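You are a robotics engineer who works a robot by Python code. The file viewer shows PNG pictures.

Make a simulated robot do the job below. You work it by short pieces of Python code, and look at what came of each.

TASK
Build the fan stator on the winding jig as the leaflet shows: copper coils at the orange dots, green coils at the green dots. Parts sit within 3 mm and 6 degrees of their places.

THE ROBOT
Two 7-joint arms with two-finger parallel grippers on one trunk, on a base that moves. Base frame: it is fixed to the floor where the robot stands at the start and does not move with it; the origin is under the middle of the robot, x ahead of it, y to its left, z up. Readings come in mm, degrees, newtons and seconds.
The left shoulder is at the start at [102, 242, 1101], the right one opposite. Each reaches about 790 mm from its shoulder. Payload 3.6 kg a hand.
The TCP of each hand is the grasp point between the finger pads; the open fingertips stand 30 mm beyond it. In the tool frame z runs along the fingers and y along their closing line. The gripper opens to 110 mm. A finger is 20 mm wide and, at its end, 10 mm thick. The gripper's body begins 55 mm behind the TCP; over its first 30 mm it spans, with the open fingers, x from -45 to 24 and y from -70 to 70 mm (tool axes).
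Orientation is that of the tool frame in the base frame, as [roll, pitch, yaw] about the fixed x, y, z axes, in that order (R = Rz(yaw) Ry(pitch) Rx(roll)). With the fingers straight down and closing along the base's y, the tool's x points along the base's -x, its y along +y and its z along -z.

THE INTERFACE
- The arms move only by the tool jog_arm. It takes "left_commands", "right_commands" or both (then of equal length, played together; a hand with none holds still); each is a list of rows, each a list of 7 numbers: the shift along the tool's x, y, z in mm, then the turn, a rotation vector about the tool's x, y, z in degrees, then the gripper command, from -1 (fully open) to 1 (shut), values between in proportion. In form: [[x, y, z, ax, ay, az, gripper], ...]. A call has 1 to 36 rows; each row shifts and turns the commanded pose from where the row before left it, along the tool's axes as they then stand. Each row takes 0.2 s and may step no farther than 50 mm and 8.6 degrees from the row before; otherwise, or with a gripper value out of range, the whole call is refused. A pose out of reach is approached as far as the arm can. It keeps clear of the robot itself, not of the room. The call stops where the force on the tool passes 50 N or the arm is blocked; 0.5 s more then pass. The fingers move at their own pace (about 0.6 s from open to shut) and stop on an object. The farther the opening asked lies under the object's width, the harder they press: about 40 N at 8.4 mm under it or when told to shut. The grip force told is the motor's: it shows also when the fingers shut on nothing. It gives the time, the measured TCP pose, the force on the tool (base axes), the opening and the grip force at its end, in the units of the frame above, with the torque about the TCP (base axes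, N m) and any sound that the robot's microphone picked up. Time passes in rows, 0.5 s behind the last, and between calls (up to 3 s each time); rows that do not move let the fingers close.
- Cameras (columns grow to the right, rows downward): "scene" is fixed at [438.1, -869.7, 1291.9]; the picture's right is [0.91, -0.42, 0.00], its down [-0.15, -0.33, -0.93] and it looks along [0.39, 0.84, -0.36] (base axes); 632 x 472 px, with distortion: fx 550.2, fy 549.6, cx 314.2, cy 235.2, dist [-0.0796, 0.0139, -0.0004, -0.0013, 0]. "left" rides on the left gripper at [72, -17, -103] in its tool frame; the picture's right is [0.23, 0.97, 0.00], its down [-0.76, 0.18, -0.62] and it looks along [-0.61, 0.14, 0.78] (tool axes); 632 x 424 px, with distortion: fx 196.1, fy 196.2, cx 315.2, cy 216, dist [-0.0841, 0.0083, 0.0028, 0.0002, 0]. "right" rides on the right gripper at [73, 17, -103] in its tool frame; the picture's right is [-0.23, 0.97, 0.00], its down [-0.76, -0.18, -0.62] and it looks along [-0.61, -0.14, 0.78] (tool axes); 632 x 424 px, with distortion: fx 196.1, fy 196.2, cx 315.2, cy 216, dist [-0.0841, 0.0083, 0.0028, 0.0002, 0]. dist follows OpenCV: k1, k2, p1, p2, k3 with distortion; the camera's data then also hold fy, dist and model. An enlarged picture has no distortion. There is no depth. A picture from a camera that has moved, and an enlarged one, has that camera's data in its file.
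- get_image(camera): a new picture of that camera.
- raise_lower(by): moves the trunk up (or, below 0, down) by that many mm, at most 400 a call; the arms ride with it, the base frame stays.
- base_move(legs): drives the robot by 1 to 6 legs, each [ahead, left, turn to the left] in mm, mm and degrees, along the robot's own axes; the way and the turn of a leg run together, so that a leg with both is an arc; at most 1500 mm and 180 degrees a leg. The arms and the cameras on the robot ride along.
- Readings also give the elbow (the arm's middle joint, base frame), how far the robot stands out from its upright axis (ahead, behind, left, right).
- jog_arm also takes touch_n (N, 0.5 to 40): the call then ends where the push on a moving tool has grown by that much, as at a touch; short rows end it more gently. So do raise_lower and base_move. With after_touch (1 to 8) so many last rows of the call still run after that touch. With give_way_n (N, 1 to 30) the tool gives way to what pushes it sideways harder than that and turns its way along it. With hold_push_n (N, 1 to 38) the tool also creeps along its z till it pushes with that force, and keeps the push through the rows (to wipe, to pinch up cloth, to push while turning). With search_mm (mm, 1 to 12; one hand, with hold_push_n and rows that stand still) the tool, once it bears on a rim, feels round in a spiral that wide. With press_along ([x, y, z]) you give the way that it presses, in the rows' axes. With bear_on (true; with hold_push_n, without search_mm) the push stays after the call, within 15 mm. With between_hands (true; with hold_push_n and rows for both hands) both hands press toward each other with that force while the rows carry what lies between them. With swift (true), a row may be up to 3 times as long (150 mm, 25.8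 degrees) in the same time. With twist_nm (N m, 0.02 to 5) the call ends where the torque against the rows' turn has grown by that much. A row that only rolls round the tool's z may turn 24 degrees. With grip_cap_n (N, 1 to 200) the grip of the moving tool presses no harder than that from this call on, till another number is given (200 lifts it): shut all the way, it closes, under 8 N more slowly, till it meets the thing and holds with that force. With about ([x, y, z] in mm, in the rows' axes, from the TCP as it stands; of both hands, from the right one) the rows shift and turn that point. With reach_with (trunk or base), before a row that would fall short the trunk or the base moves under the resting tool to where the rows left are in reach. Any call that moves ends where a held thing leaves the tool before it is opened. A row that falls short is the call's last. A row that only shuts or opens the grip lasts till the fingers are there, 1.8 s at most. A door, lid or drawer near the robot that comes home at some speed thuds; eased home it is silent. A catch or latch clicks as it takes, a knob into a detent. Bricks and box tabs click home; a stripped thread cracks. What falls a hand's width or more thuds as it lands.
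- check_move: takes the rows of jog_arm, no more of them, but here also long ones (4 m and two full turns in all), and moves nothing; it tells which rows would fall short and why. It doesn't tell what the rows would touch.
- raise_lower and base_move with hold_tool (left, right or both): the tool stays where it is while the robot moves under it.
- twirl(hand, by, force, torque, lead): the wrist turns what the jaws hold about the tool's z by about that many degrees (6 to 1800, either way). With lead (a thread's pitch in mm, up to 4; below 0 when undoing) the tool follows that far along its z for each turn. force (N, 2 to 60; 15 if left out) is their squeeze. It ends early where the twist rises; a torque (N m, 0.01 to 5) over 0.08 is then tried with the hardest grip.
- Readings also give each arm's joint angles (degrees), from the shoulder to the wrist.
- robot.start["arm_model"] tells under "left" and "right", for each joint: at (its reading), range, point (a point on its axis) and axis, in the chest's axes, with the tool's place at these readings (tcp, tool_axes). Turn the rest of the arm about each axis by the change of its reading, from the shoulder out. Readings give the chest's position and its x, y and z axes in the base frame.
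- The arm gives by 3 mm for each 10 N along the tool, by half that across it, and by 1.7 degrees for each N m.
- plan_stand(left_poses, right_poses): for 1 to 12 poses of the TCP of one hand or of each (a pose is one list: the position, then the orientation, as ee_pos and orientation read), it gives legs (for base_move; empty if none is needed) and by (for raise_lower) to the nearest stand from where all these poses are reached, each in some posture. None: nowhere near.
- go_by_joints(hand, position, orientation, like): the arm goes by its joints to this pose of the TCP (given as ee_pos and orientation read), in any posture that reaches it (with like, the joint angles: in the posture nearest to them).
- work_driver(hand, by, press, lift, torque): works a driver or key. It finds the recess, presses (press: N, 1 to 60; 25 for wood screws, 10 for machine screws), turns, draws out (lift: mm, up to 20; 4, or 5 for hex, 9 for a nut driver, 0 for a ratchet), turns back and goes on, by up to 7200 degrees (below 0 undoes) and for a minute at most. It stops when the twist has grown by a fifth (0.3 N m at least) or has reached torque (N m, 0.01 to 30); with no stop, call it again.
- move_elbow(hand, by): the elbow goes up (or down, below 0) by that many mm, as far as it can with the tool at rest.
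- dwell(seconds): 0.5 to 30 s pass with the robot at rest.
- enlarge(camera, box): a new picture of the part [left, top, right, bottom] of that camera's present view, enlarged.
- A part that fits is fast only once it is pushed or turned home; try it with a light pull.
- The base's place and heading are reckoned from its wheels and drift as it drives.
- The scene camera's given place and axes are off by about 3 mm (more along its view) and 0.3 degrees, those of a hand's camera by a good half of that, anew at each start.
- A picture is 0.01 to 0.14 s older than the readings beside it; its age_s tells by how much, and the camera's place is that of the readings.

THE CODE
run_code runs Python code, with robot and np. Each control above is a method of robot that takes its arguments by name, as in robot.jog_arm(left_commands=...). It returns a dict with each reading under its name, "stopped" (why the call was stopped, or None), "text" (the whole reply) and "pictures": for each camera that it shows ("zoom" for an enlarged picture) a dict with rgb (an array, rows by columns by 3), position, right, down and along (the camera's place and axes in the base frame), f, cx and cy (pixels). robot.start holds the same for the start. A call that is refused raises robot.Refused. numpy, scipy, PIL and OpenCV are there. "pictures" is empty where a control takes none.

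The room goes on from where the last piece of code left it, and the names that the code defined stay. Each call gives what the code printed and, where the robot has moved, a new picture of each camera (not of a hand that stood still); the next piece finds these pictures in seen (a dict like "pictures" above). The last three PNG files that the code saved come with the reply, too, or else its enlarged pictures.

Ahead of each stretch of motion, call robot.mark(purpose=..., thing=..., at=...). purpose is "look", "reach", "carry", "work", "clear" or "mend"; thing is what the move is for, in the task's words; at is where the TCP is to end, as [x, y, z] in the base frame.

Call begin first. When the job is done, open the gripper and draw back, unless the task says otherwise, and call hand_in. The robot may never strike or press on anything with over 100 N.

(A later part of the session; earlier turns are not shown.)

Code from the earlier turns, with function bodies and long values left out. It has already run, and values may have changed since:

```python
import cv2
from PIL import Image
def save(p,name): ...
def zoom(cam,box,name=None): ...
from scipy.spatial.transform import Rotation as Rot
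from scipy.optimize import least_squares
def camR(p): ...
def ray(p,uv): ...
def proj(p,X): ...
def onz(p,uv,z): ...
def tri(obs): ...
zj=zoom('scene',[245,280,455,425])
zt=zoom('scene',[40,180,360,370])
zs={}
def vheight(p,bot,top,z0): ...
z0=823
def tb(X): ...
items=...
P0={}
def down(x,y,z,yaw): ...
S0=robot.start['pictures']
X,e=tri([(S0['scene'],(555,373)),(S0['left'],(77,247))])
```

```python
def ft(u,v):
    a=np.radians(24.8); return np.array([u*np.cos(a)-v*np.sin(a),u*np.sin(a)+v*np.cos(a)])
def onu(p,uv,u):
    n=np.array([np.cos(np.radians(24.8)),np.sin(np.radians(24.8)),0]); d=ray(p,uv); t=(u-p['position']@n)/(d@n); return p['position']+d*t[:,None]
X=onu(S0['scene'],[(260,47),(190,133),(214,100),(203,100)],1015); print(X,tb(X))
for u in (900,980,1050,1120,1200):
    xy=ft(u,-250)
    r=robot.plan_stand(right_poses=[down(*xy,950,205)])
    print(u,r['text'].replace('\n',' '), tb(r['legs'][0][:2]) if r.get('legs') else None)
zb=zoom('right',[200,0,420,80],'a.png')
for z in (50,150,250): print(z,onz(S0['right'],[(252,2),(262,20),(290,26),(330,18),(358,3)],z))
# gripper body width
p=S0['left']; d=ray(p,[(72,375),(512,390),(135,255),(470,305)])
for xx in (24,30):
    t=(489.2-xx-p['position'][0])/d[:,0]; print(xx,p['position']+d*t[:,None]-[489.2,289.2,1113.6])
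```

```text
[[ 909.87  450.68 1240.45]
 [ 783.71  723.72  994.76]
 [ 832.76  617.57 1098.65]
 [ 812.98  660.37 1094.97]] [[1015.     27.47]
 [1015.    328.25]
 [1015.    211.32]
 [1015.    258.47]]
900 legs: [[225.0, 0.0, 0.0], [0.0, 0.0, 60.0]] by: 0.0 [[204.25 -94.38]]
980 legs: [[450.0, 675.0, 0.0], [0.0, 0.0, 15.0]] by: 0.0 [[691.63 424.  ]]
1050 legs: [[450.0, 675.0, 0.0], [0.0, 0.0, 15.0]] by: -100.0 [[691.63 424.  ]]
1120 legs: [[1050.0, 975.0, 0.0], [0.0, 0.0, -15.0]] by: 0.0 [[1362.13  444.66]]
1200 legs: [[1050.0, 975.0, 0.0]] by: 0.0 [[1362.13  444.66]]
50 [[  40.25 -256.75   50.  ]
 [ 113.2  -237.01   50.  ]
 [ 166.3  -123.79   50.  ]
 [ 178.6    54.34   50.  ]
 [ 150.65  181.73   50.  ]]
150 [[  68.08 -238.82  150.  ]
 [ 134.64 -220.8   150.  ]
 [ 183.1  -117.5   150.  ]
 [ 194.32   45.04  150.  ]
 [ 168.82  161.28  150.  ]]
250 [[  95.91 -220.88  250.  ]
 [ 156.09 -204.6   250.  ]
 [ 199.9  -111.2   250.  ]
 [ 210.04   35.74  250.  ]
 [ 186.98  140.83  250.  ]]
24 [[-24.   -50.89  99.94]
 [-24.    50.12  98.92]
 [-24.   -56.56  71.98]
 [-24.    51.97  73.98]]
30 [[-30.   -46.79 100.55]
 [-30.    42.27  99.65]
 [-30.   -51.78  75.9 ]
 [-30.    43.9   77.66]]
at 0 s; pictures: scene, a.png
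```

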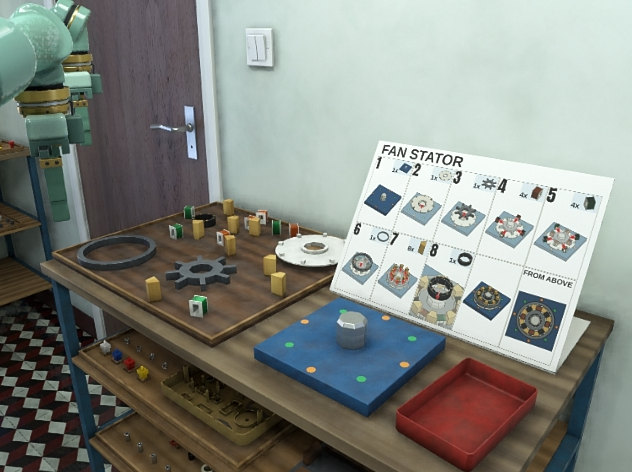

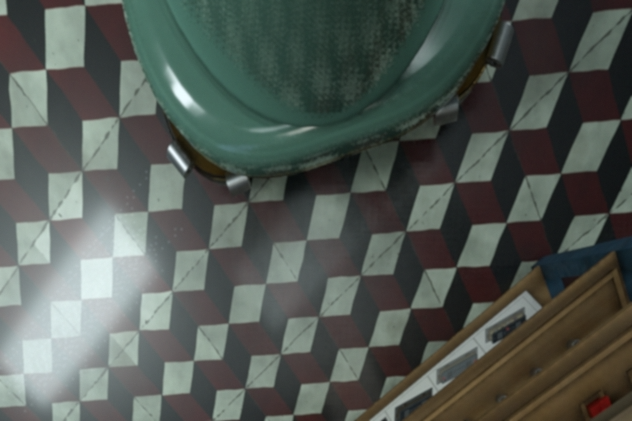

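```python
AM=robot.start['arm_model']
def rotm(ax,a):
    ax=np.array(ax,float); ax/=np.linalg.norm(ax); x,y,z=ax; c,s=np.cos(a),np.sin(a); C=1-c
    return np.array([[c+x*x*C,x*y*C-z*s,x*z*C+y*s],[y*x*C+z*s,c+y*y*C,y*z*C-x*s],[z*x*C-y*s,z*y*C+x*s,c+z*z*C]])
def fk(hand,q,full=False):
    m=AM[hand]; R=np.eye(3); t=np.zeros(3); pts=[]; axs=[]
    for i in range(7):
        p=np.array(m['point'][i]); pts.append(R@p+t); axs.append(R@np.array(m['axis'][i]))
        Ri=rotm(m['axis'][i],np.radians(q[i]-m['at'][i])); t=R@(p-Ri@p)+t; R=R@Ri
    P=R@np.array(m['tcp'])+t; Rt=R@np.array(m['tool_axes']).T
    return (P,Rt,np.array(pts),np.array(axs)) if full else (P,Rt)
def Rdown(yaw,pitch=0): return Rot.from_euler('xyz',[180,pitch,yaw],degrees=True).as_matrix()
def chest_at(x,y,h):
    Rz=rotm([0,0,1],np.radians(h)); return Rz@np.array([84,0,1104.])+[x,y,0], Rz@rotm([0,1,0],np.radians(13.33))
def ik(hand,ch,P,R,q0,it=60):
    cp,cR=ch; Pc=cR.T@(np.array(P)-cp); Rc=cR.T@R
    rg=np.array(AM[hand]['range']); mid=rg.mean(1); hw=(rg[:,1]-rg[:,0])/2
    q=np.array(q0,float)
    for k in range(it):
        p,r,pts,axs=fk(hand,q,True)
        e=np.r_[(Pc-p)/300,Rot.from_matrix(Rc@r.T).as_rotvec()]
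        J=np.r_[np.cross(axs,p-pts).T/300,axs.T]
        Ji=J.T@np.linalg.inv(J@J.T+1e-3*np.eye(6))
        g=-((q-mid)/hw)**5*0.15*(k<it-10)
        dq=Ji@e+(np.eye(7)-np.linalg.pinv(J)@J)@g
        dq*=min(1,0.3/max(1e-9,np.abs(dq).max()))
        q=np.clip(q+np.degrees(dq),rg[:,0],rg[:,1])
    p,r,pts,axs=fk(hand,q,True)
    return q,np.linalg.norm(Pc-p),np.degrees(Rot.from_matrix(Rc@r.T).magnitude()),cR@pts[3]+cp
qR=np.array(AM['right']['at'])
J0=np.array([793.2,-242.6])
tg={'jig':J0,'jigfar':J0+75*np.array([.9,-.43]),'jignear':J0-75*np.array([.9,-.43]),**{k:P0[k][:2] for k in ['g1','g3','w1','w8','c3','c4','ring','plate']}}
for (u,v,h) in [(185,-100,70),(185,-150,80),(185,-120,90),(185,-80,100),(185,-170,65)]:
    xy=ft(u,v); ch=chest_at(*xy,h); sh=ch[1]@np.array([19.3,-241.8,0])+ch[0]
    print('stand',u,v,h,xy,'shoulder',tb(sh[:2]))
    for k,t in tg.items():
        q,e,ea,el=ik('right',ch,[*t,865],Rdown(180+h-40),qR)
        print('  ',k,int(np.linalg.norm(t-sh[:2])),q.round(0),round(e,1),round(ea,1),el.round(0))
```

```text
stand 185 -100 70 [209.88 -13.18] shoulder [[ 429.   -197.45]]
   jig 402 [  74.  147. -108.  107.  -88.   62. -172.] 28.3 35.4 [ 579. -271. 1214.]
   jigfar 476 [  82.  142. -106.   86.  -90.   74. -172.] 0.3 52.4 [ 598. -276. 1177.]
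   jignear 329 [  61.  147. -112.  126.  -85.   45. -172.] 52.4 20.1 [ 588. -244. 1258.]
   g1 142 [  41.  147.  -92.  144. -125.   35. -121.] 146.5 16.6 [ 616. -173. 1317.]
   g3 531 [ 107.   38. -107.   67. -109.   93. -140.] 0.0 0.0 [ 721.  191. 1110.]
   w1 93 [  69.  147.  -86.  144. -128.   73. -120.] 256.2 37.9 [ 586. -255. 1240.]
   w8 564 [ 106.   40. -108.   51. -107.   95. -159.] 0.0 0.0 [ 730.  179. 1104.]
   c3 534 [ 108.   58. -108.   65. -110.   94. -162.] 0.0 0.0 [ 772.   92. 1107.]
   c4 494 [ 106.   79. -102.   80. -118.   97. -168.] 0.0 0.0 [ 785.  -18. 1098.]
   ring 304 [ 109.   47. -106.  130. -123.   94.  -85.] 0.0 0.0 [ 748.  148. 1114.]
   plate 446 [  70.  100.  -70.   95. -112.   91. -171.] 0.0 0.0 [ 760. -122. 1122.]
stand 185 -150 80 [230.86 -58.57] shoulder [[ 442.21 -203.6 ]]
   jig 391 [  69.  147. -117.  113.  -85.   53. -172.] 79.5 33.8 [ 639. -241. 1229.]
   jigfar 464 [  81.  147. -112.   92.  -88.   69. -172.] 50.7 52.7 [ 636. -261. 1185.]
   jignear 318 [  56.  147. -123.  130.  -83.   35. -172.] 75.1 23.8 [ 643. -209. 1272.]
   g1 128 [  36.  147. -100.  144. -140.   28. -112.] 160.6 16.6 [ 660. -131. 1325.]
   g3 525 [ 108.   48. -107.   69. -110.   93. -148.] 0.0 0.0 [ 735.  192. 1110.]
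   w1 82 [  65.  147.  -88.  144. -130.   69. -119.] 259.6 35.9 [ 645. -223. 1252.]
   w8 556 [ 107.   51. -108.   56. -108.   94. -166.] 0.0 0.0 [ 748.  174. 1105.]
   c3 524 [ 109.   69. -107.   70. -113.   95. -169.] 0.0 0.0 [ 788.   86. 1104.]
   c4 482 [  93.   90.  -88.   84. -119.   98. -172.] 0.0 3.7 [ 799.  -25. 1095.]
   ring 303 [ 108.   55. -105.  130. -124.   96.  -93.] 0.0 0.0 [ 757.  159. 1108.]
   plate 432 [  52.  113.  -68.   99.  -95.   73. -172.] 0.0 2.4 [ 771. -103. 1183.]
stand 185 -120 90 [218.27 -31.33] shoulder [[ 447.61 -128.12]]
   jig 457 [  73.  147. -127.  103.  -82.   53. -172.] 136.6 46.5 [ 650. -153. 1210.]
   jigfar 529 [  86.  147. -118.   76.  -86.   72. -172.] 115.9 69.5 [ 651. -169. 1160.]
   jignear 387 [  62.  147. -135.  120.  -81.   36. -172.] 109.9 37.2 [ 647. -130. 1250.]
   g1 182 [  38.  147. -128.  144. -152.   12. -118.] 68.8 7.0 [ 649.  -48. 1319.]
   g3 476 [ 108.   73. -104.   86. -117.   97. -156.] 0.0 0.0 [ 750.  192. 1102.]
   w1 91 [  37.  147. -106.  144. -153.   33. -106.] 212.2 21.8 [ 653.  -34. 1322.]
   w8 518 [ 109.   76. -107.   72. -114.   96. -172.] 0.0 2.2 [ 757.  172. 1102.]
   c3 499 [  84.   92.  -80.   78. -117.   97. -172.] 0.1 11.2 [ 773.   90. 1098.]
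   c4 475 [  52.  112.  -71.   86.  -90.   74. -172.] 0.1 16.1 [ 760.   22. 1176.]
   ring 237 [  97.   79.  -95.  144. -131.  102. -106.] 0.9 0.2 [ 761.  160. 1088.]
   plate 444 [  69.  127.  -91.   96.  -90.   70. -172.] 0.2 24.3 [ 727.  -64. 1192.]
stand 185 -80 100 [201.5    4.98] shoulder [[445.03 -42.4 ]]
   jig 539 [  79.  147. -134.   89.  -79.   53. -172.] 215.5 59.0 [ 648.  -53. 1182.]
   jigfar 609 [  94.  147. -124.   51.  -81.   78. -172.] 165.8 95.5 [ 652.  -63. 1124.]
   jignear 470 [  69.  147. -144.  107.  -79.   36. -172.] 164.0 47.5 [ 642.  -38. 1222.]
   g1 260 [  35.  147. -147.  140. -104.  -19. -167.] 29.4 4.9 [ 622.   67. 1326.]
   g3 437 [  75.   98.  -74.   98. -116.   93. -168.] 0.0 0.0 [ 732.  192. 1114.]
   w1 158 [  42.  147. -139.  144. -164.   17. -117.] 100.9 11.5 [ 629.   43. 1310.]
   w8 494 [  45.  103.  -56.   80.  -98.   82. -172.] 0.1 13.3 [ 728.  191. 1148.]
   c3 494 [  61.  113.  -80.   80.  -90.   77. -172.] 0.2 25.5 [ 727.  133. 1167.]
   c4 491 [  76.  125.  -97.   81.  -90.   76. -172.] 0.3 39.3 [ 713.   56. 1169.]
   ring 178 [  65.  113.  -74.  144. -126.   82. -116.] 79.0 12.5 [ 728.  131. 1165.]
   plate 480 [  81.  140. -105.   85.  -90.   75. -172.] 0.3 51.1 [ 677.  -17. 1174.]
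stand 185 -170 65 [239.25 -76.72] shoulder [[ 419.57 -288.35]]
   jig 330 [  61.  145.  -99.  124.  -89.   51. -172.] 0.1 12.1 [ 607. -336. 1256.]
   jigfar 405 [  71.  139.  -99.  106.  -89.   65. -172.] 0.2 26.1 [ 629. -349. 1212.]
   jignear 256 [  39.  147.  -99.  140.  -85.   25. -166.] 4.1 0.7 [ 630. -269. 1319.]
   g1 122 [  68.  125.  -81.  144. -131.   80. -112.] 172.7 26.6 [ 695. -313. 1194.]
   g3 599 [ 102.    5. -105.   21. -107.  100. -156.] 0.0 0.0 [ 635.  197. 1083.]
   w1 147 [ 100.   72. -104.  144. -139.  104.  -80.] 106.6 19.6 [ 815.  -96. 1086.]
   w8 620 [ 103.   13. -113.   19.  -97.   97. -163.] 18.0 2.5 [ 674.  176. 1086.]
   c3 577 [ 105.   34. -107.   44. -106.   96. -161.] 0.0 0.0 [ 757.   97. 1099.]
   c4 519 [ 109.   59. -107.   72. -112.   94. -157.] 0.0 0.0 [ 809.  -26. 1108.]
   ring 388 [ 110.   27. -106.  110. -115.   90.  -84.] 0.0 0.0 [ 730.  127. 1127.]
   plate 450 [ 103.   82.  -97.   94. -121.   99. -158.] 0.0 0.0 [ 809. -150. 1095.]
at 0 s; pictures: none, as the robot has not moved
```

```python
def R_of(o): return Rot.from_euler('xyz',o,degrees=True).as_matrix()
st=robot.start
Rr=R_of(st['right_orientation']); Pr=np.array(st['right_ee_pos'])
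for x in (680,700,720,750,780,810,850,900):
    d=Rr.T@(np.array([x,-242,865])-Pr)
    r=robot.check_move(right_commands=[[*d,0,0,0,-1]])
    print(x,r['text'].replace('\n',' | '))
for x in (680,720,760,800,850):
    r=robot.plan_stand(right_poses=[down(x,-242,865,150)])
    print(x,r['text'].replace('\n',' | '))
```

```text
680 right hand would fall short: row 1 (row 1: joint 7 at its end (1 is at the shoulder); short by 60.0 mm and 0.0 degrees; another posture of the arm reaches the last pose; with reach_with the robot looks for a place from which the rows are in reach)
700 right hand would fall short: row 1 (row 1: joint 7 at its end (1 is at the shoulder); short by 87.0 mm and 0.0 degrees; another posture of the arm reaches the last pose; with reach_with the robot looks for a place from which the rows are in reach)
720 right hand would fall short: row 1 (row 1: joint 7 at its end (1 is at the shoulder); short by 111.0 mm and 0.0 degrees; the last pose is in reach with the trunk moved by -50.0 mm; with reach_with the robot looks for a place from which the rows are in reach)
750 right hand would fall short: row 1 (row 1: joint 7 at its end (1 is at the shoulder); short by 148.0 mm and 0.0 degrees; the last pose is in reach with the trunk moved by -150.0 mm; with reach_with the robot looks for a place from which the rows are in reach)
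780 right hand would fall short: row 1 (row 1: joint 7 at its end (1 is at the shoulder); short by 183.0 mm and 0.0 degrees; no clear posture reaches the last pose from here; it does with the base 100.0 mm ahead and 0.0 to the left and the trunk moved by -150.0; with reach_with the robot looks for a place from which the rows are in reach)
810 right hand would fall short: row 1 (row 1: joint 7 at its end (1 is at the shoulder); short by 217.0 mm and 0.0 degrees; no clear posture reaches the last pose from here; it does with the base 100.0 mm ahead and 0.0 to the left and the trunk moved by -150.0; with reach_with the robot looks for a place from which the rows are in reach)
850 right hand would fall short: row 1 (row 1: joint 7 at its end (1 is at the shoulder); short by 259.0 mm and 0.0 degrees; no clear posture reaches the last pose from here; it does with the base 200.0 mm ahead and 0.0 to the left; with reach_with the robot looks for a place from which the rows are in reach)
900 right hand would fall short: row 1 (row 1: joint 7 at its end (1 is at the shoulder); short by 313.0 mm and 0.0 degrees; no clear posture reaches the last pose from here; it does with the base 200.0 mm ahead and 0.0 to the left and the trunk moved by -150.0; with reach_with the robot looks for a place from which the rows are in reach)
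680 legs: [[75.0, 0.0, 0.0]] | by: -100.0
720 legs: [[150.0, 0.0, 0.0]] | by: 0.0
760 legs: [[150.0, 0.0, 0.0]] | by: -100.0
800 legs: [[225.0, 0.0, 0.0]] | by: 0.0
850 legs: [[225.0, 0.0, 0.0]] | by: -100.0
at 0 s; pictures: scene
```

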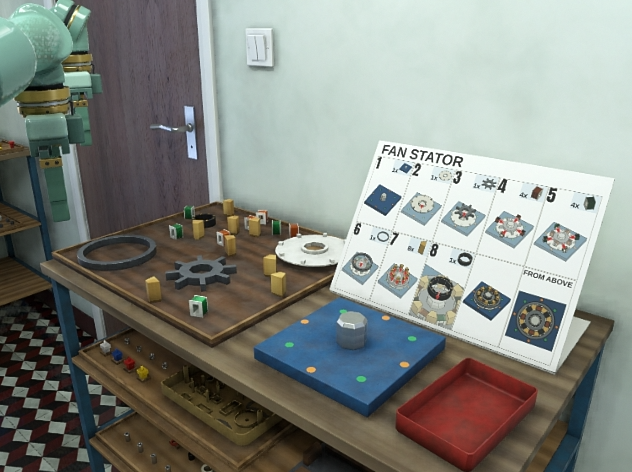

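```python
from scipy import ndimage as ndi
def ngon(R,n,a0=0): a=np.radians(a0)+np.arange(n)*2*np.pi/n; return np.c_[R*np.cos(a),R*np.sin(a)]
def at(P2,z): return np.c_[P2,np.full(len(P2),z)]
def loop(P): return np.stack([P,np.roll(P,-1,0)],1)
def band(A,B):
    A2,B2=np.roll(A,-1,0),np.roll(B,-1,0); return np.r_[np.stack([A,A2,B2],1),np.stack([A,B2,B],1)]
def cap(A): return np.stack([np.repeat(A[:1],len(A)-2,0),A[1:-1],A[2:]],1)
def prism(P2,z0,z1):
    A,B=at(P2,z0),at(P2,z1); return np.r_[loop(A),loop(B),np.stack([A,B],1)],np.r_[band(A,B),cap(A),cap(B)]
def rect(x0,x1,y0,y1): return np.array([[x0,y0],[x1,y0],[x1,y1],[x0,y1]],float)
def r2(P,a): a=np.radians(a); return P@np.array([[np.cos(a),np.sin(a)],[-np.sin(a),np.cos(a)]])
def oct48(Rv):
    o=ngon(Rv,8); return np.concatenate([o[i]+(o[(i+1)%8]-o[i])*np.arange(6)[:,None]/6 for i in range(8)])
def hubring(Ro,Rv,z0,z1):
    O0,O1,I0,I1=at(ngon(Ro,48),z0),at(ngon(Ro,48),z1),at(oct48(Rv),z0),at(oct48(Rv),z1)
    o0,o1=at(ngon(Rv,8),z0),at(ngon(Rv,8),z1)
    return np.r_[loop(O0),loop(O1),loop(o0),loop(o1),np.stack([o0,o1],1)],np.r_[band(O0,O1),band(o0,o1),band(O1,I1)]
def join(L): return np.concatenate([l[0] for l in L]),np.concatenate([l[1] for l in L])
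def m_star(d):
    Rh,Rv,Rt,w,H=d['Rh'],d['Rv'],d['Rt'],d['w'],d['H']; x0=np.sqrt(Rh**2-w**2); S=[];T=[hubring(Rh,Rv,0,H)[1]]
    o0,o1=at(ngon(Rv,8),0),at(ngon(Rv,8),H); S+=[loop(o0),loop(o1),np.stack([o0,o1],1)]
    a0=np.arcsin(w/Rh); a=np.linspace(a0,np.pi/4-a0,5)
    out=np.concatenate([r2(np.r_[[[Rt,-w],[Rt,w]],np.c_[Rh*np.cos(a),Rh*np.sin(a)]],45*k) for k in range(8)])
    S+=[loop(at(out,0)),loop(at(out,H))]
    for k in range(8):
        q=r2(rect(x0,Rt,-w,w),45*k); S.append(np.stack([at(q,0),at(q,H)],1)); T.append(prism(q,0,H)[1])
    return np.concatenate(S),np.concatenate(T)
def m_plate(d):
    t=d['t']; L=[hubring(d['Rp'],d['Rv'],0,t),hubring(d['Rh'],d['Rv'],t,t+d['h'])]
    for k in range(8): L.append(prism(r2(rect(d['l0'],d['l1'],-d['lw'],d['lw']),45*k+d['la']),t,t+d['lh']))
    return join(L)
def m_ring(d):
    O0,O1,I0,I1=[at(ngon(r,72),z) for r,z in ((d['Ro'],0),(d['Ro'],d['H']),(d['Ri'],0),(d['Ri'],d['H']))]
    return np.r_[loop(O0),loop(O1),loop(I0),loop(I1)],np.r_[band(O0,O1),band(I0,I1),band(O1,I1)]
def m_collar(d): return hubring(d['Ro'],d['Rv'],0,d['H'])
def m_post(d):
    A,B,C=at(ngon(d['Rv'],8),0),at(ngon(d['Rv'],8),d['H']-d['c']),at(ngon(d['Rt'],8),d['H'])
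    return np.r_[loop(A),loop(B),loop(C),np.stack([A,B],1),np.stack([B,C],1)],np.r_[band(A,B),band(B,C),cap(C)]
def m_dots(d):
    S=np.concatenate([loop(at(ngon(d['r'],16)+c,0)) for c in ngon(d['R'],8)]); return S,np.zeros((0,3,3))
def m_jig(d):
    return join([m_post(d),m_dots(d),prism(rect(-d['s'],d['s'],-d['s'],d['s']),-d['t'],0)])
def m_coil(d):
    L,a,H,tf,hw,hh,e=d['L'],d['a'],d['H'],d['tf'],d['hw'],d['hh'],d['e']
    def yz(x,w,h): return np.array([[x,-w,H/2-h],[x,w,H/2-h],[x,w,H/2+h],[x,-w,H/2+h]])
    S=[];T=[]
    for s in (1,-1):
        O,O2,I,W=yz(s*L,a,H/2),yz(s*(L-tf),a,H/2),yz(s*L,hw,hh),yz(s*(L-tf),a-e,H/2-e)
        S+=[loop(O),loop(O2),loop(I)]; T+=[band(O,I),band(O,O2),band(O2,W)]
    T+=[band(yz(L,hw,hh),yz(-L,hw,hh)),band(yz(L-tf,a-e,H/2-e),yz(tf-L,a-e,H/2-e))]
    return np.concatenate(S),np.concatenate(T)
def m_wedge(d):
    # +x is the wide (outer) face
    D,a1,a2,H,c,ci=d['D'],d['a1'],d['a2'],d['H'],d['c'],d['ci']
    P=np.array([[-D,-a1],[D,-a2],[D,a2],[-D,a1]]); sl=(a2-a1)/(2*D); k=np.hypot(1,sl)
    Q=np.array([[-D+ci,-(a1+sl*ci-ci*k)],[D-ci,-(a2-sl*ci-ci*k)],[D-ci,a2-sl*ci-ci*k],[-D+ci,a1+sl*ci-ci*k]])
    A,B,C=at(Q,0),at(P,c),at(P,H)
    return np.r_[loop(A),loop(B),loop(C),np.stack([B,C],1)],np.r_[band(A,B),band(B,C),cap(C)]
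def place(m,d):
    S,T=m(d); R=Rot.from_euler('xyz',[d.get('rx',0),d.get('ry',0),d['yaw']],degrees=True).as_matrix(); t=np.array([d['x'],d['y'],d['z']])
    return S@R.T+t,T@R.T+t
def visible(C,X,T,eps=0.35):
    if len(T)==0: return np.ones(len(X),bool)
    D=X-C; Ln=np.linalg.norm(D,axis=1); D=D/Ln[:,None]
    e1=T[:,1]-T[:,0]; e2=T[:,2]-T[:,0]; s=C-T[:,0]; n=np.cross(e2,e1); q=np.cross(s,e1); h=np.cross(e2,s)
    det=D@n.T; det[np.abs(det)<1e-9]=1e-9
    u=(D@h.T)/det; v=(D@q.T)/det; t=np.sum(e2*q,1)[None]/det
    return ~np.any((u>=0)&(v>=0)&(u+v<=1)&(t>1)&(t<Ln[:,None]-eps),1)
def samples(p,S,T,sp=4):
    A,B=proj(p,S[:,0]),proj(p,S[:,1]); Ls=np.linalg.norm(A-B,axis=1)
    n=np.clip((Ls/sp).astype(int),1,60); idx=np.repeat(np.arange(len(S)),n); t=np.concatenate([(np.arange(k)+.5)/k for k in n])
    X=S[idx,0]+(S[idx,1]-S[idx,0])*t[:,None]; uv=proj(p,X); h,w=p['rgb'].shape[:2]
    ok=(uv[:,0]>6)&(uv[:,0]<w-7)&(uv[:,1]>6)&(uv[:,1]<h-7)&((X-p['position'])@p['along']>5)&(Ls[idx]>1.5)
    idx,t,X=idx[ok],t[ok],X[ok]; ok=visible(p['position'],X,T)
    return idx[ok],t[ok]
def measure(p,S,idx,t,R,thr=4):
    X=S[idx,0]+(S[idx,1]-S[idx,0])*t[:,None]; dd=S[idx,1]-S[idx,0]; dd/=np.linalg.norm(dd,axis=1)[:,None]
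    uv=proj(p,X); tg=proj(p,X+0.05*dd)-uv; tg/=np.linalg.norm(tg,axis=1)[:,None]; nr=np.c_[-tg[:,1],tg[:,0]]
    if '_f' not in p: p['_f']=ndi.gaussian_filter(np.asarray(p['rgb'],float),(0.7,0.7,0))
    s=np.arange(-R-1,R+1.01,0.5); prof=0
    for o in (-1.5,0,1.5):
        G=uv[:,None]+nr[:,None]*s[None,:,None]+tg[:,None]*o
        prof=prof+np.stack([ndi.map_coordinates(p['_f'][...,c],[G[...,1],G[...,0]],order=1,mode='nearest') for c in range(3)],-1)/3
    g=np.linalg.norm(prof[:,2:]-prof[:,:-2],axis=2); s=s[1:-1]
    pk=(g[:,1:-1]>=g[:,:-2])&(g[:,1:-1]>=g[:,2:])&(g[:,1:-1]>thr)
    sc=np.sqrt(g[:,1:-1])*pk*np.exp(-0.5*(s[1:-1]/(0.6*R))**2); j=sc.argmax(1)+1; ii=np.arange(len(j)); ok=sc.max(1)>0
    a,b,c=g[ii,j-1],g[ii,j],g[ii,j+1]; off=s[j]+0.25*(a-c)/np.minimum(a-2*b+c,-1e-6)
    w=np.clip(b/25,0.25,1)
    return idx[ok],t[ok],(uv+nr*off[:,None])[ok],nr[ok],w[ok]
def fit(pics,m,d,free,occ=None,Rs=(10,6,4,3,2,2),prior=None,verbose=True):
    d=dict(d); d0=dict(d)
    for R in Rs:
        S,T=place(m,d); M=[]
        for i,p in enumerate(pics):
            o=occ(p) if callable(occ) else occ
            idx,t=samples(p,S,T if o is None else np.r_[T,o]); M.append(measure(p,S,idx,t,R) if len(idx) else None)
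        def res(x):
            e=dict(d); e.update(zip(free,x)); S,_=place(m,e); out=[]
            for p,mm in zip(pics,M):
                if mm is None: continue
                idx,t,uv,nr,w=mm; X=S[idx,0]+(S[idx,1]-S[idx,0])*t[:,None]; out.append(np.sum((proj(p,X)-uv)*nr,1)*w)
            out.append([(e[k]-d[k])*0.05 for k in free])
            return np.concatenate(out)
        r=least_squares(res,[d[k] for k in free],loss='cauchy',f_scale=max(0.5,R/4),max_nfev=12); d.update(zip(free,map(float,r.x)))
    d['_n']=len(r.fun); d['_e']=float(np.median(np.abs(r.fun)))
    if verbose: print({k:round(d[k],2) for k in list(free)+['_n','_e']})
    return d
def overlay(p,objs,name=None,occ=None,sc=2,col=(255,0,255)):
    im=cv2.resize(np.asarray(p['rgb']).astype(np.uint8),None,fx=sc,fy=sc,interpolation=cv2.INTER_CUBIC)
    PL=[place(m,d) for m,d in objs]; T=np.concatenate([x[1] for x in PL]+([occ] if occ is not None else []))
    for S,_ in PL:
        idx,t=samples(p,S,T,sp=3)
        if len(idx)==0: continue
        for u,v in proj(p,S[idx,0]+(S[idx,1]-S[idx,0])*t[:,None]): cv2.circle(im,(int(round(((u+.5)*sc-.5)*8)),int(round(((v+.5)*sc-.5)*8))),8,col,-1,cv2.LINE_AA,3)
    if name: Image.fromarray(im).save(name)
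    return im
z0=823
print('star tips',onz(zs['star'],[(99,233),(170,295),(337,305),(497,258),(545,189),(468,136),(315,127),(165,165)],z0+16)[:,:2]-P0['star'][:2])
print('plate lugs',onz(zs['plate'],[(101,170),(106,238),(240,282),(423,277),(379,118),(215,123)],z0+20)[:,:2]-P0['plate'][:2])
print('plate hole',onz(zs['plate'],[(244,196),(259,178),(307,169),(358,175),(383,193),(369,213),(319,222),(265,216)],z0+20)[:,:2]-P0['plate'][:2])
print('plate rim',onz(zs['plate'],[(68,215),(313,316),(313,125)],z0+13)[:,:2]-P0['plate'][:2])
print('ring',onz(zs['ring'],[(79,240),(116,235),(539,187),(574,185)],z0+15)[:,:2]-P0['ring'][:2])
print('wedge',onz(zs['near'],[(99,128),(154,102),(189,135),(115,144)],z0+40)[:,:2]-P0['w1'][:2])
```

```text
star tips [[-67.8   11.95]
 [-57.01 -41.29]
 [-13.48 -69.04]
 [ 39.03 -57.81]
 [ 67.84 -14.77]
 [ 57.63  36.99]
 [ 13.55  65.88]
 [-38.3   55.64]]
plate lugs [[-57.24  52.05]
 [-78.26  -5.  ]
 [-52.63 -56.98]
 [  2.64 -78.36]
 [ 52.79  56.44]
 [ -3.05  76.96]]
plate hole [[-21.77   9.17]
 [-10.38  21.97]
 [  8.22  22.53]
 [ 21.91   9.97]
 [ 22.51  -8.51]
 [ 10.36 -22.53]
 [ -8.3  -22.5 ]
 [-22.58 -10.06]]
plate rim [[-76.53  34.62]
 [-36.   -76.99]
 [ 35.82  76.58]]
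ring [[-80.14   5.8 ]
 [-68.35   5.15]
 [ 71.08 -11.63]
 [ 82.72 -14.98]]
wedge [[-12.18   4.24]
 [  5.14  15.23]
 [ 10.37 -11.31]
 [ -9.74  -8.33]]
at 0 s; pictures: none, as the robot has not moved
```

```python
star=dict(x=P0['star'][0],y=P0['star'][1],z=z0,yaw=-11,Rh=43,Rv=24,Rt=69,w=4.5,H=16)
star=fit([zs['star']],m_star,star,['x','y','yaw','Rh','Rv','Rt','w','H'])
overlay(zs['star'],[(m_star,star)],'a.png')
plate=dict(x=P0['plate'][0],y=P0['plate'][1],z=z0+10,yaw=22.5+1,Rp=85,Rv=24,Rh=29,t=3,h=7,l0=74,l1=81,lw=4,lh=7,la=22.5)
plate=fit([zs['plate']],m_plate,plate,['x','y','yaw','Rp','Rv','Rh','t','h','l0','l1','lw','lh','la'])
overlay(zs['plate'],[(m_plate,plate)],'b.png')
ring=dict(x=P0['ring'][0],y=P0['ring'][1],z=z0,yaw=0,Ro=82,Ri=70,H=15)
ring=fit([zs['ring']],m_ring,ring,['x','y','Ro','Ri','H'])
jig=dict(x=793.2,y=-242.6,z=840,yaw=25,Rv=23,Rt=19,c=4,H=40,r=5,R=94.5,s=103.5,t=20)
jig=fit([zs['post'],zj],m_jig,jig,['x','y','yaw','Rv','Rt','c','H','r','R','s','t'])
overlay(zs['post'],[(m_jig,jig)],'c.png');
```

```text
{'x': 652.87, 'y': 118.33, 'yaw': -11.23, 'Rh': 43.23, 'Rv': 23.88, 'Rt': 69.01, 'w': 4.83, 'H': 15.92, '_n': 781, '_e': 0.31}
{'x': 902.08, 'y': 122.22, 'yaw': 24.77, 'Rp': 84.74, 'Rv': 24.21, 'Rh': 29.61, 't': 2.79, 'h': 7.01, 'l0': 73.34, 'l1': 82.25, 'lw': 3.92, 'lh': 6.69, 'la': 22.45, '_n': 803, '_e': 0.21}
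{'x': 512.25, 'y': 299.33, 'Ro': 82.56, 'Ri': 70.04, 'H': 15.51, '_n': 662, '_e': 0.28}
{'x': 793.08, 'y': -242.84, 'yaw': 24.76, 'Rv': 23.33, 'Rt': 20.13, 'c': 5.63, 'H': 41.59, 'r': 6.64, 'R': 94.54, 's': 104.05, 't': 21.76, '_n': 1154, '_e': 0.21}
at 0 s; pictures: a.png, b.png, c.png
```

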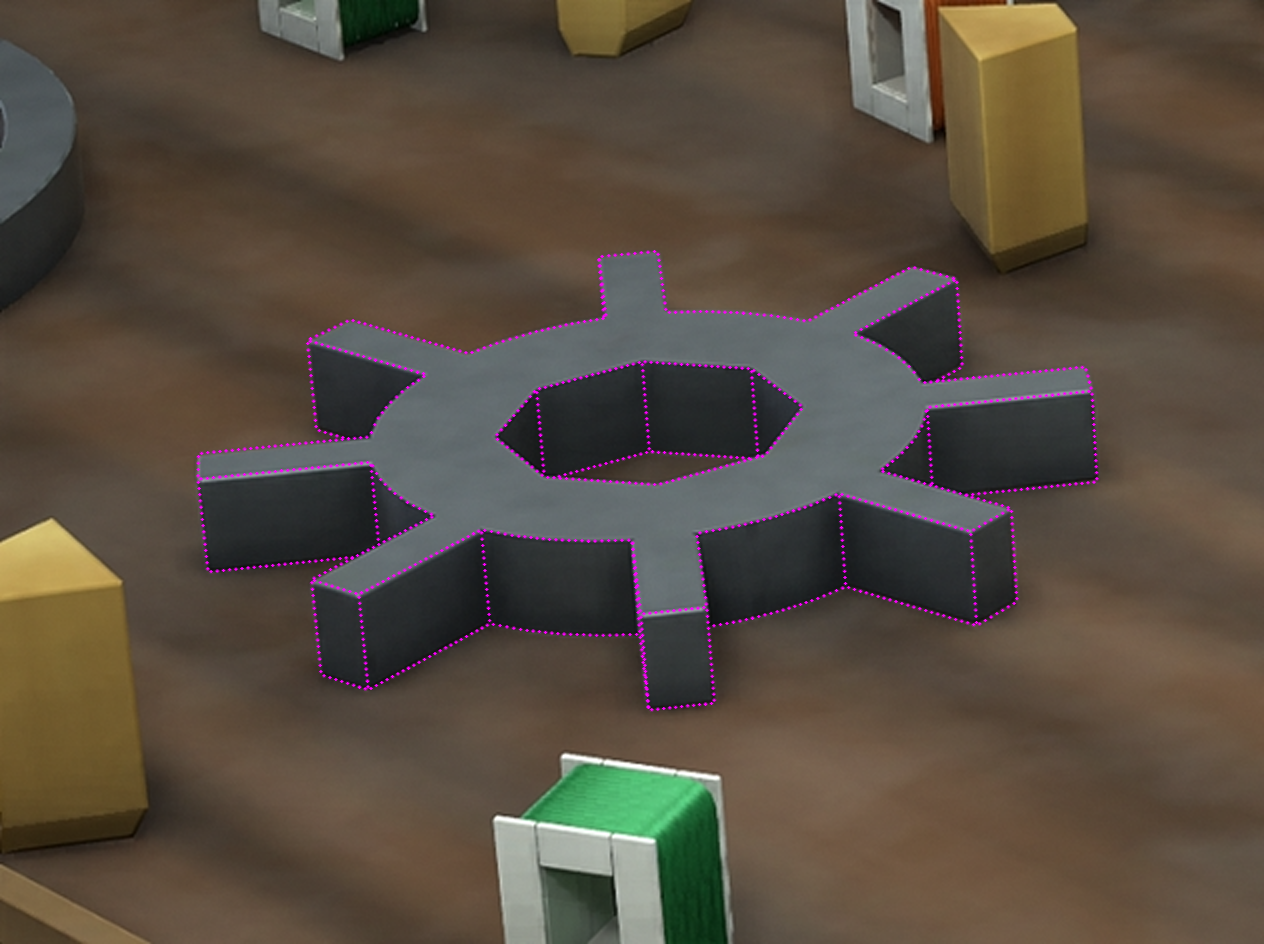

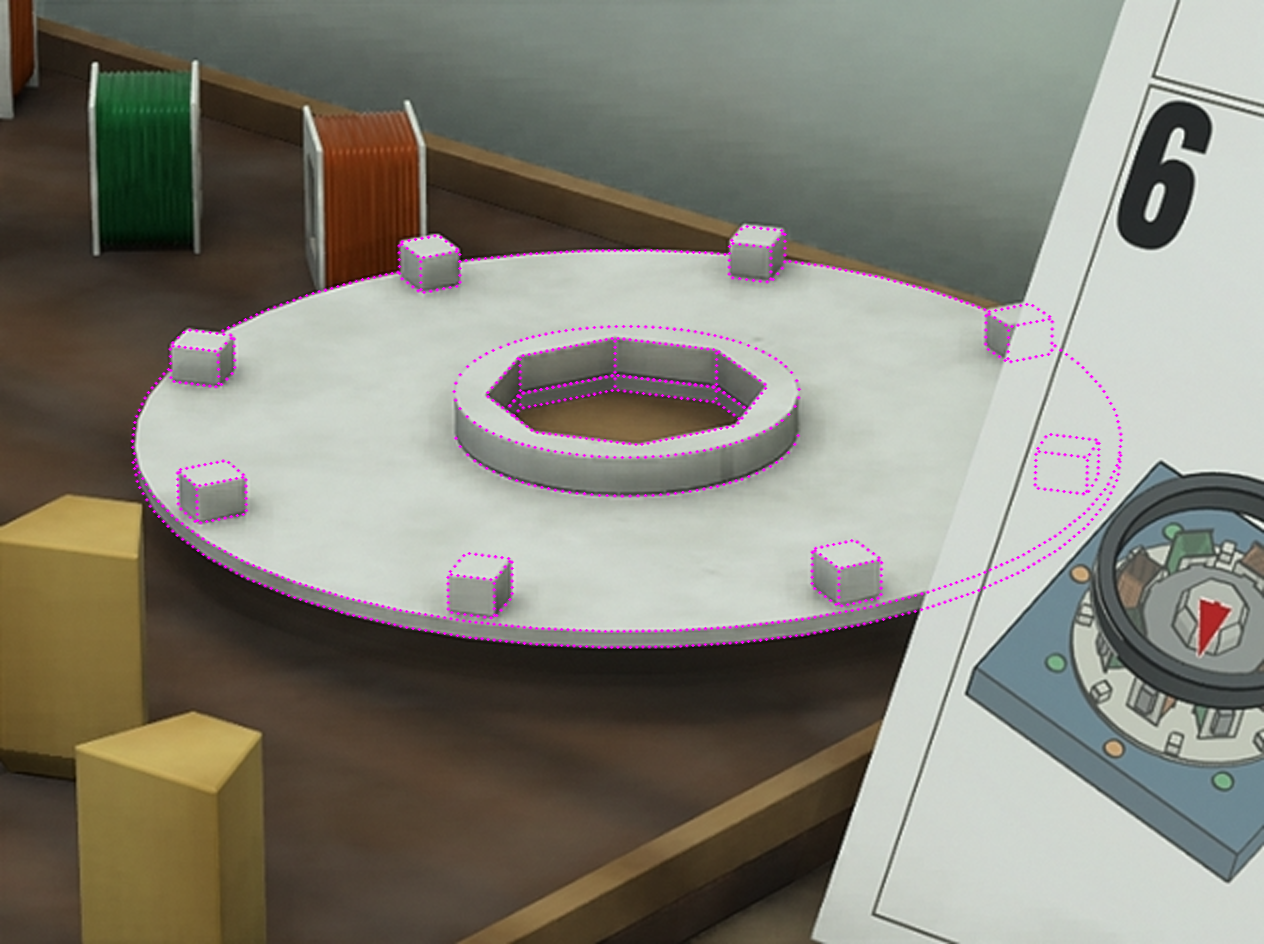

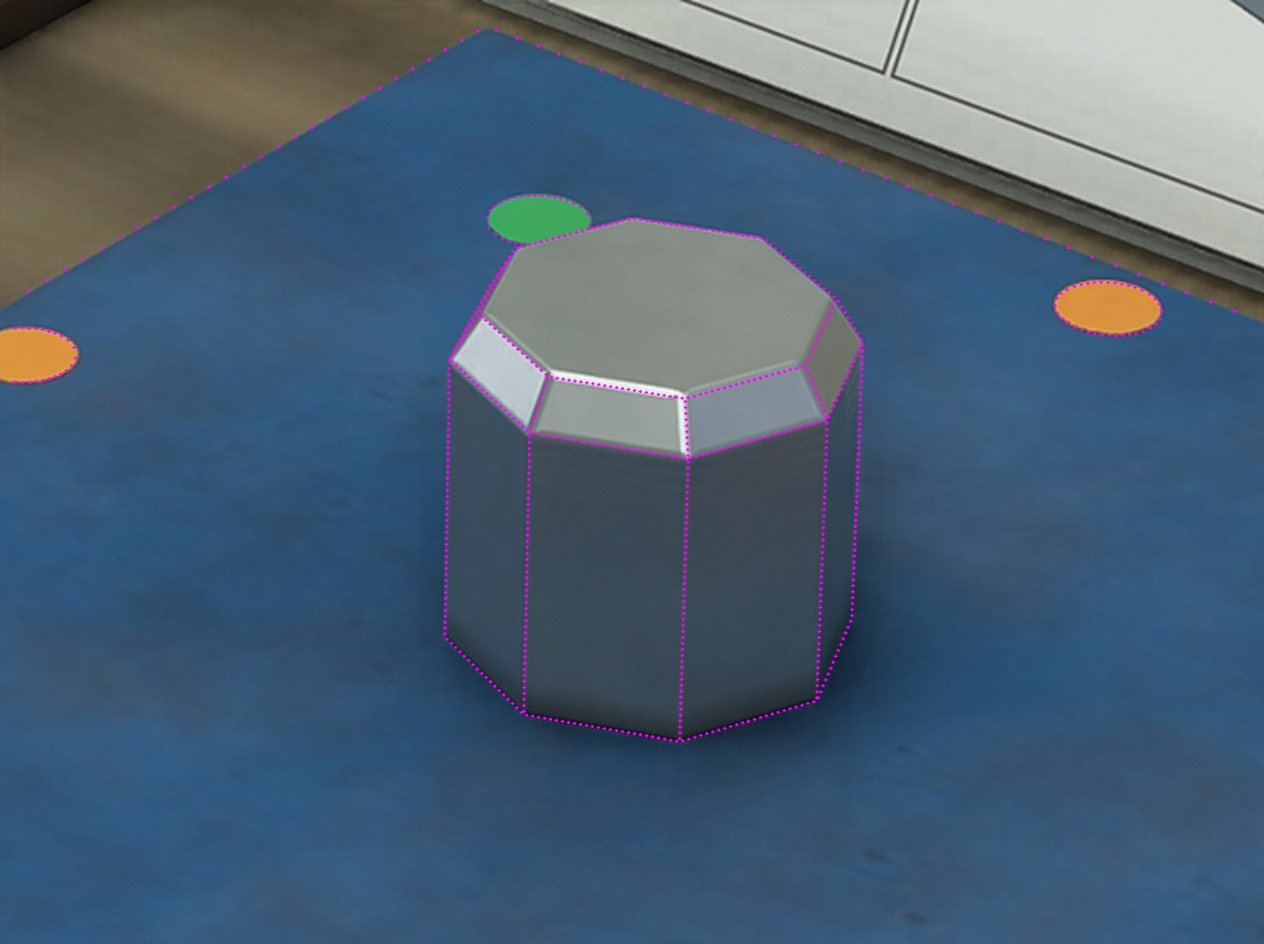

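```python
def yaw_from(p,a,b,z):
    A,B=onz(p,[a,b],z); return np.degrees(np.arctan2(*(B-A)[1::-1]))
coil=dict(z=z0,L=9.6,a=12,H=30,tf=1.2,hw=5.7,hh=8.7,e=1.0)
g1=dict(coil,x=P0['g1'][0],y=P0['g1'][1],yaw=yaw_from(zs['near'],(454,262),(486,230),z0+30))
g1=fit([zs['near']],m_coil,g1,['x','y','yaw','L','a','H','hw','hh','tf'],Rs=(6,4,3,2,2))
wd=dict(z=z0,D=10,a1=6.4,a2=14,H=40,c=4,ci=1.5)
c=onz(zs['near'],[(99,128),(154,102),(189,135),(115,144)],z0+40)
w1=dict(wd,x=c[:,0].mean(),y=c[:,1].mean(),yaw=np.degrees(np.arctan2(*((c[1]+c[2]-c[0]-c[3])[1::-1]))))
w1=fit([zs['near']],m_wedge,w1,['x','y','yaw','D','a1','a2','H','c','ci'],Rs=(6,4,3,2,2))
overlay(zs['near'],[(m_coil,g1),(m_wedge,w1)],'a.png')
collar=dict(x=P0['collar'][0],y=P0['collar'][1],z=z0,yaw=0,Ro=30,Rv=24,H=16)
print(onz(zs['far'],[(244,189),(262,172),(306,164),(352,169),(376,183),(360,198),(317,205)],z0+16)-P0['collar'])
z=zoom('scene',[175,200,235,245],'b.png'); zs['collar']=z
z=zoom('scene',[510,285,570,345],'c.png')
```

```text
{'x': 610.58, 'y': -30.52, 'yaw': 48.54, 'L': 9.52, 'a': 12.16, 'H': 30.26, 'hw': 5.54, 'hh': 8.53, 'tf': 0.04, '_n': 327, '_e': 0.09}
{'x': 548.26, 'y': 56.28, 'yaw': 10.81, 'D': 9.54, 'a1': 6.61, 'a2': 13.51, 'H': 39.11, 'c': 3.35, 'ci': -0.64, '_n': 182, '_e': 0.14}
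[[-23.83   3.71   0.  ]
 [-13.14  19.9    0.  ]
 [  4.12  22.     0.  ]
 [ 18.33   9.01   0.  ]
 [ 22.23 -10.37   0.  ]
 [ 12.42 -24.2    0.  ]
 [ -3.84 -25.05   0.  ]]
at 0 s; pictures: a.png, b.png, c.png
```

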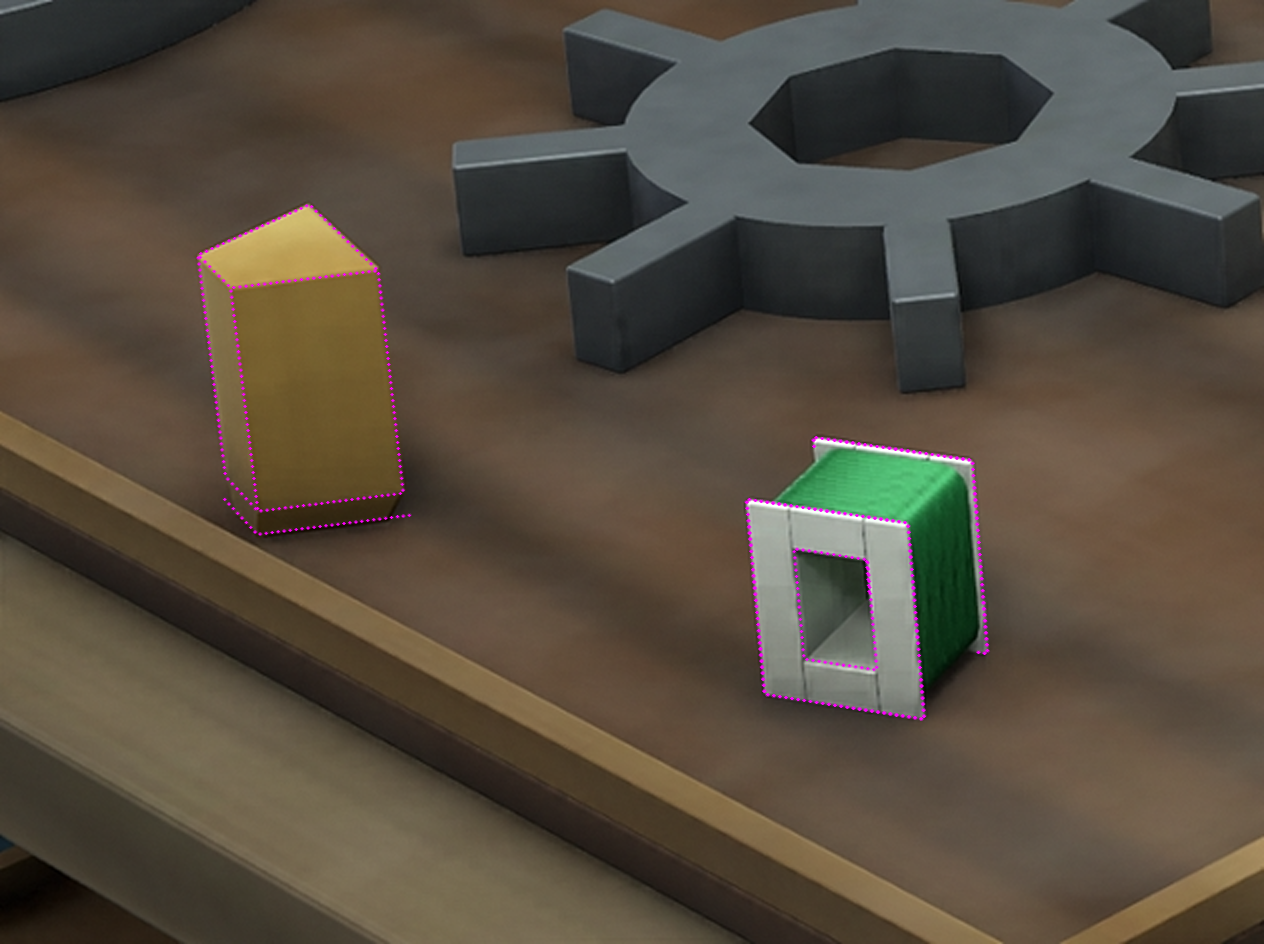

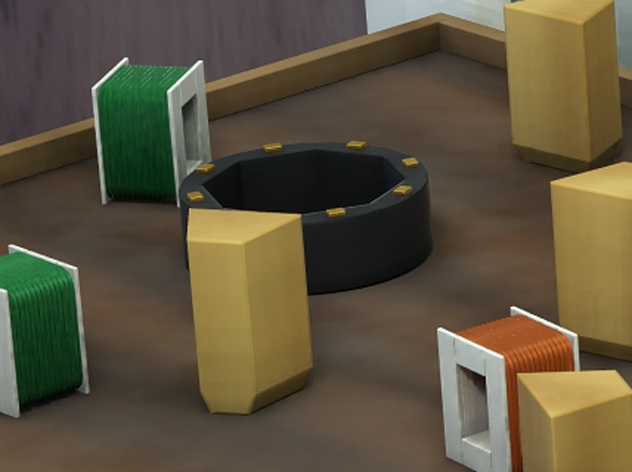

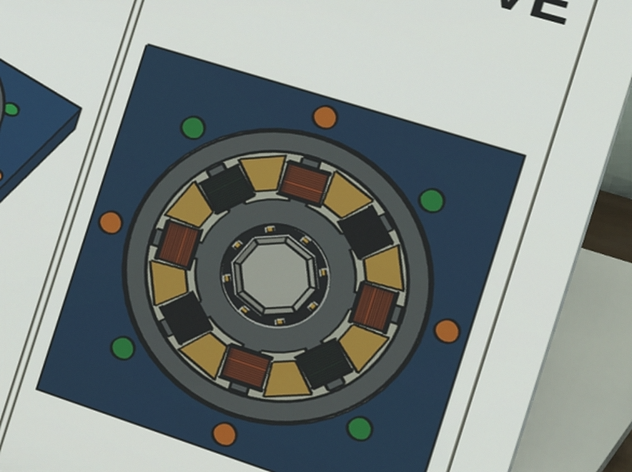

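```python
src=np.array([(447,331),(431.5,201),(324.5,117),(192.5,127.5),(110.5,222.5),(122,348),(224,434),(359,428.5)],np.float32)
dst=(ngon(94.8,8)*[1,-1]*5+550).astype(np.float32)
Hm,_=cv2.findHomography(src,dst)
im=cv2.warpPerspective(np.asarray(z['rgb']).astype(np.uint8),Hm,(1100,1100),flags=cv2.INTER_CUBIC)
print(np.abs(cv2.perspectiveTransform(src[None],Hm)[0]-dst).max())
for r in range(10,100,10):
    cv2.line(im,(550+5*r,540),(550+5*r,560),(0,255,255),1); cv2.line(im,(540,550-5*r),(560,550-5*r),(0,255,255),1)
Image.fromarray(im).save('a.png')
w1.update(c=4.5,ci=2,H=40,x=w1['x']+0.5,y=w1['y']-1)
w1=fit([zs['near']],m_wedge,w1,['x','y','yaw','D','a1','a2','H','c','ci'],Rs=(4,3,2,2))
collar=dict(x=P0['collar'][0]-0.5,y=P0['collar'][1]-1,z=z0,yaw=-13+45,Ro=30,Rv=24,H=16)
collar=fit([zs['collar']],m_collar,collar,['x','y','yaw','Ro','Rv','H'])
def wedge_from(p,pts):
    # pts: top corners, narrow-face two first, wide-face two last
    c=onz(p,pts,z0+40); v=c[2]+c[3]-c[0]-c[1]
    print(np.linalg.norm(c[0]-c[1]).round(1),np.linalg.norm(c[2]-c[3]).round(1),end=' ')
    return dict(w1,x=c[:,0].mean(),y=c[:,1].mean(),yaw=np.degrees(np.arctan2(v[1],v[0])))
for nm,p,pts in [('w2',zs['mid2'],[(363,290),(388,257),(352,246),(288,264)]),('w3',zs['mid2'],[(284,130),(324,134),(321,162),(237,153)]),('w4',zs['far'],[(465,335),(520,319),(509,305),(447,307)]),('w5',zs['far'],[(235,222),(270,223),(307,205),(235,202)]),('w6',zs['far'],[(513,171),(544,177),(528,194),(467,185)]),('w7',zs['mid'],[(285,153),(317,156),(302,178),(240,166)]),('w8',zs['far'],[(484,61),(508,66),(489,80),(437,70)])]:
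    c=onz(p,pts,z0+40); print(nm,np.linalg.norm(c-np.roll(c,-1,0),axis=1))
```

```text
1.0415115
{'x': 548.01, 'y': 54.17, 'yaw': 10.81, 'D': 9.52, 'a1': 6.6, 'a2': 13.47, 'H': 40.08, 'c': 4.41, 'ci': 1.47, '_n': 175, '_e': 0.14}
{'x': 733.84, 'y': 412.29, 'yaw': 24.61, 'Ro': 28.98, 'Rv': 23.86, 'H': 18.14, '_n': 257, '_e': 0.2}
w2 [21.46 12.42 20.29 26.72]
w3 [12.33 20.46 25.63 20.98]
w4 [20.76 13.4  19.77 26.14]
w5 [12.2  20.47 25.75 20.81]
w6 [13.5  18.33 24.59 20.62]
w7 [11.9  22.92 25.76 19.66]
w8 [12.07 18.42 25.23 20.11]
at 0 s; pictures: a.png
```

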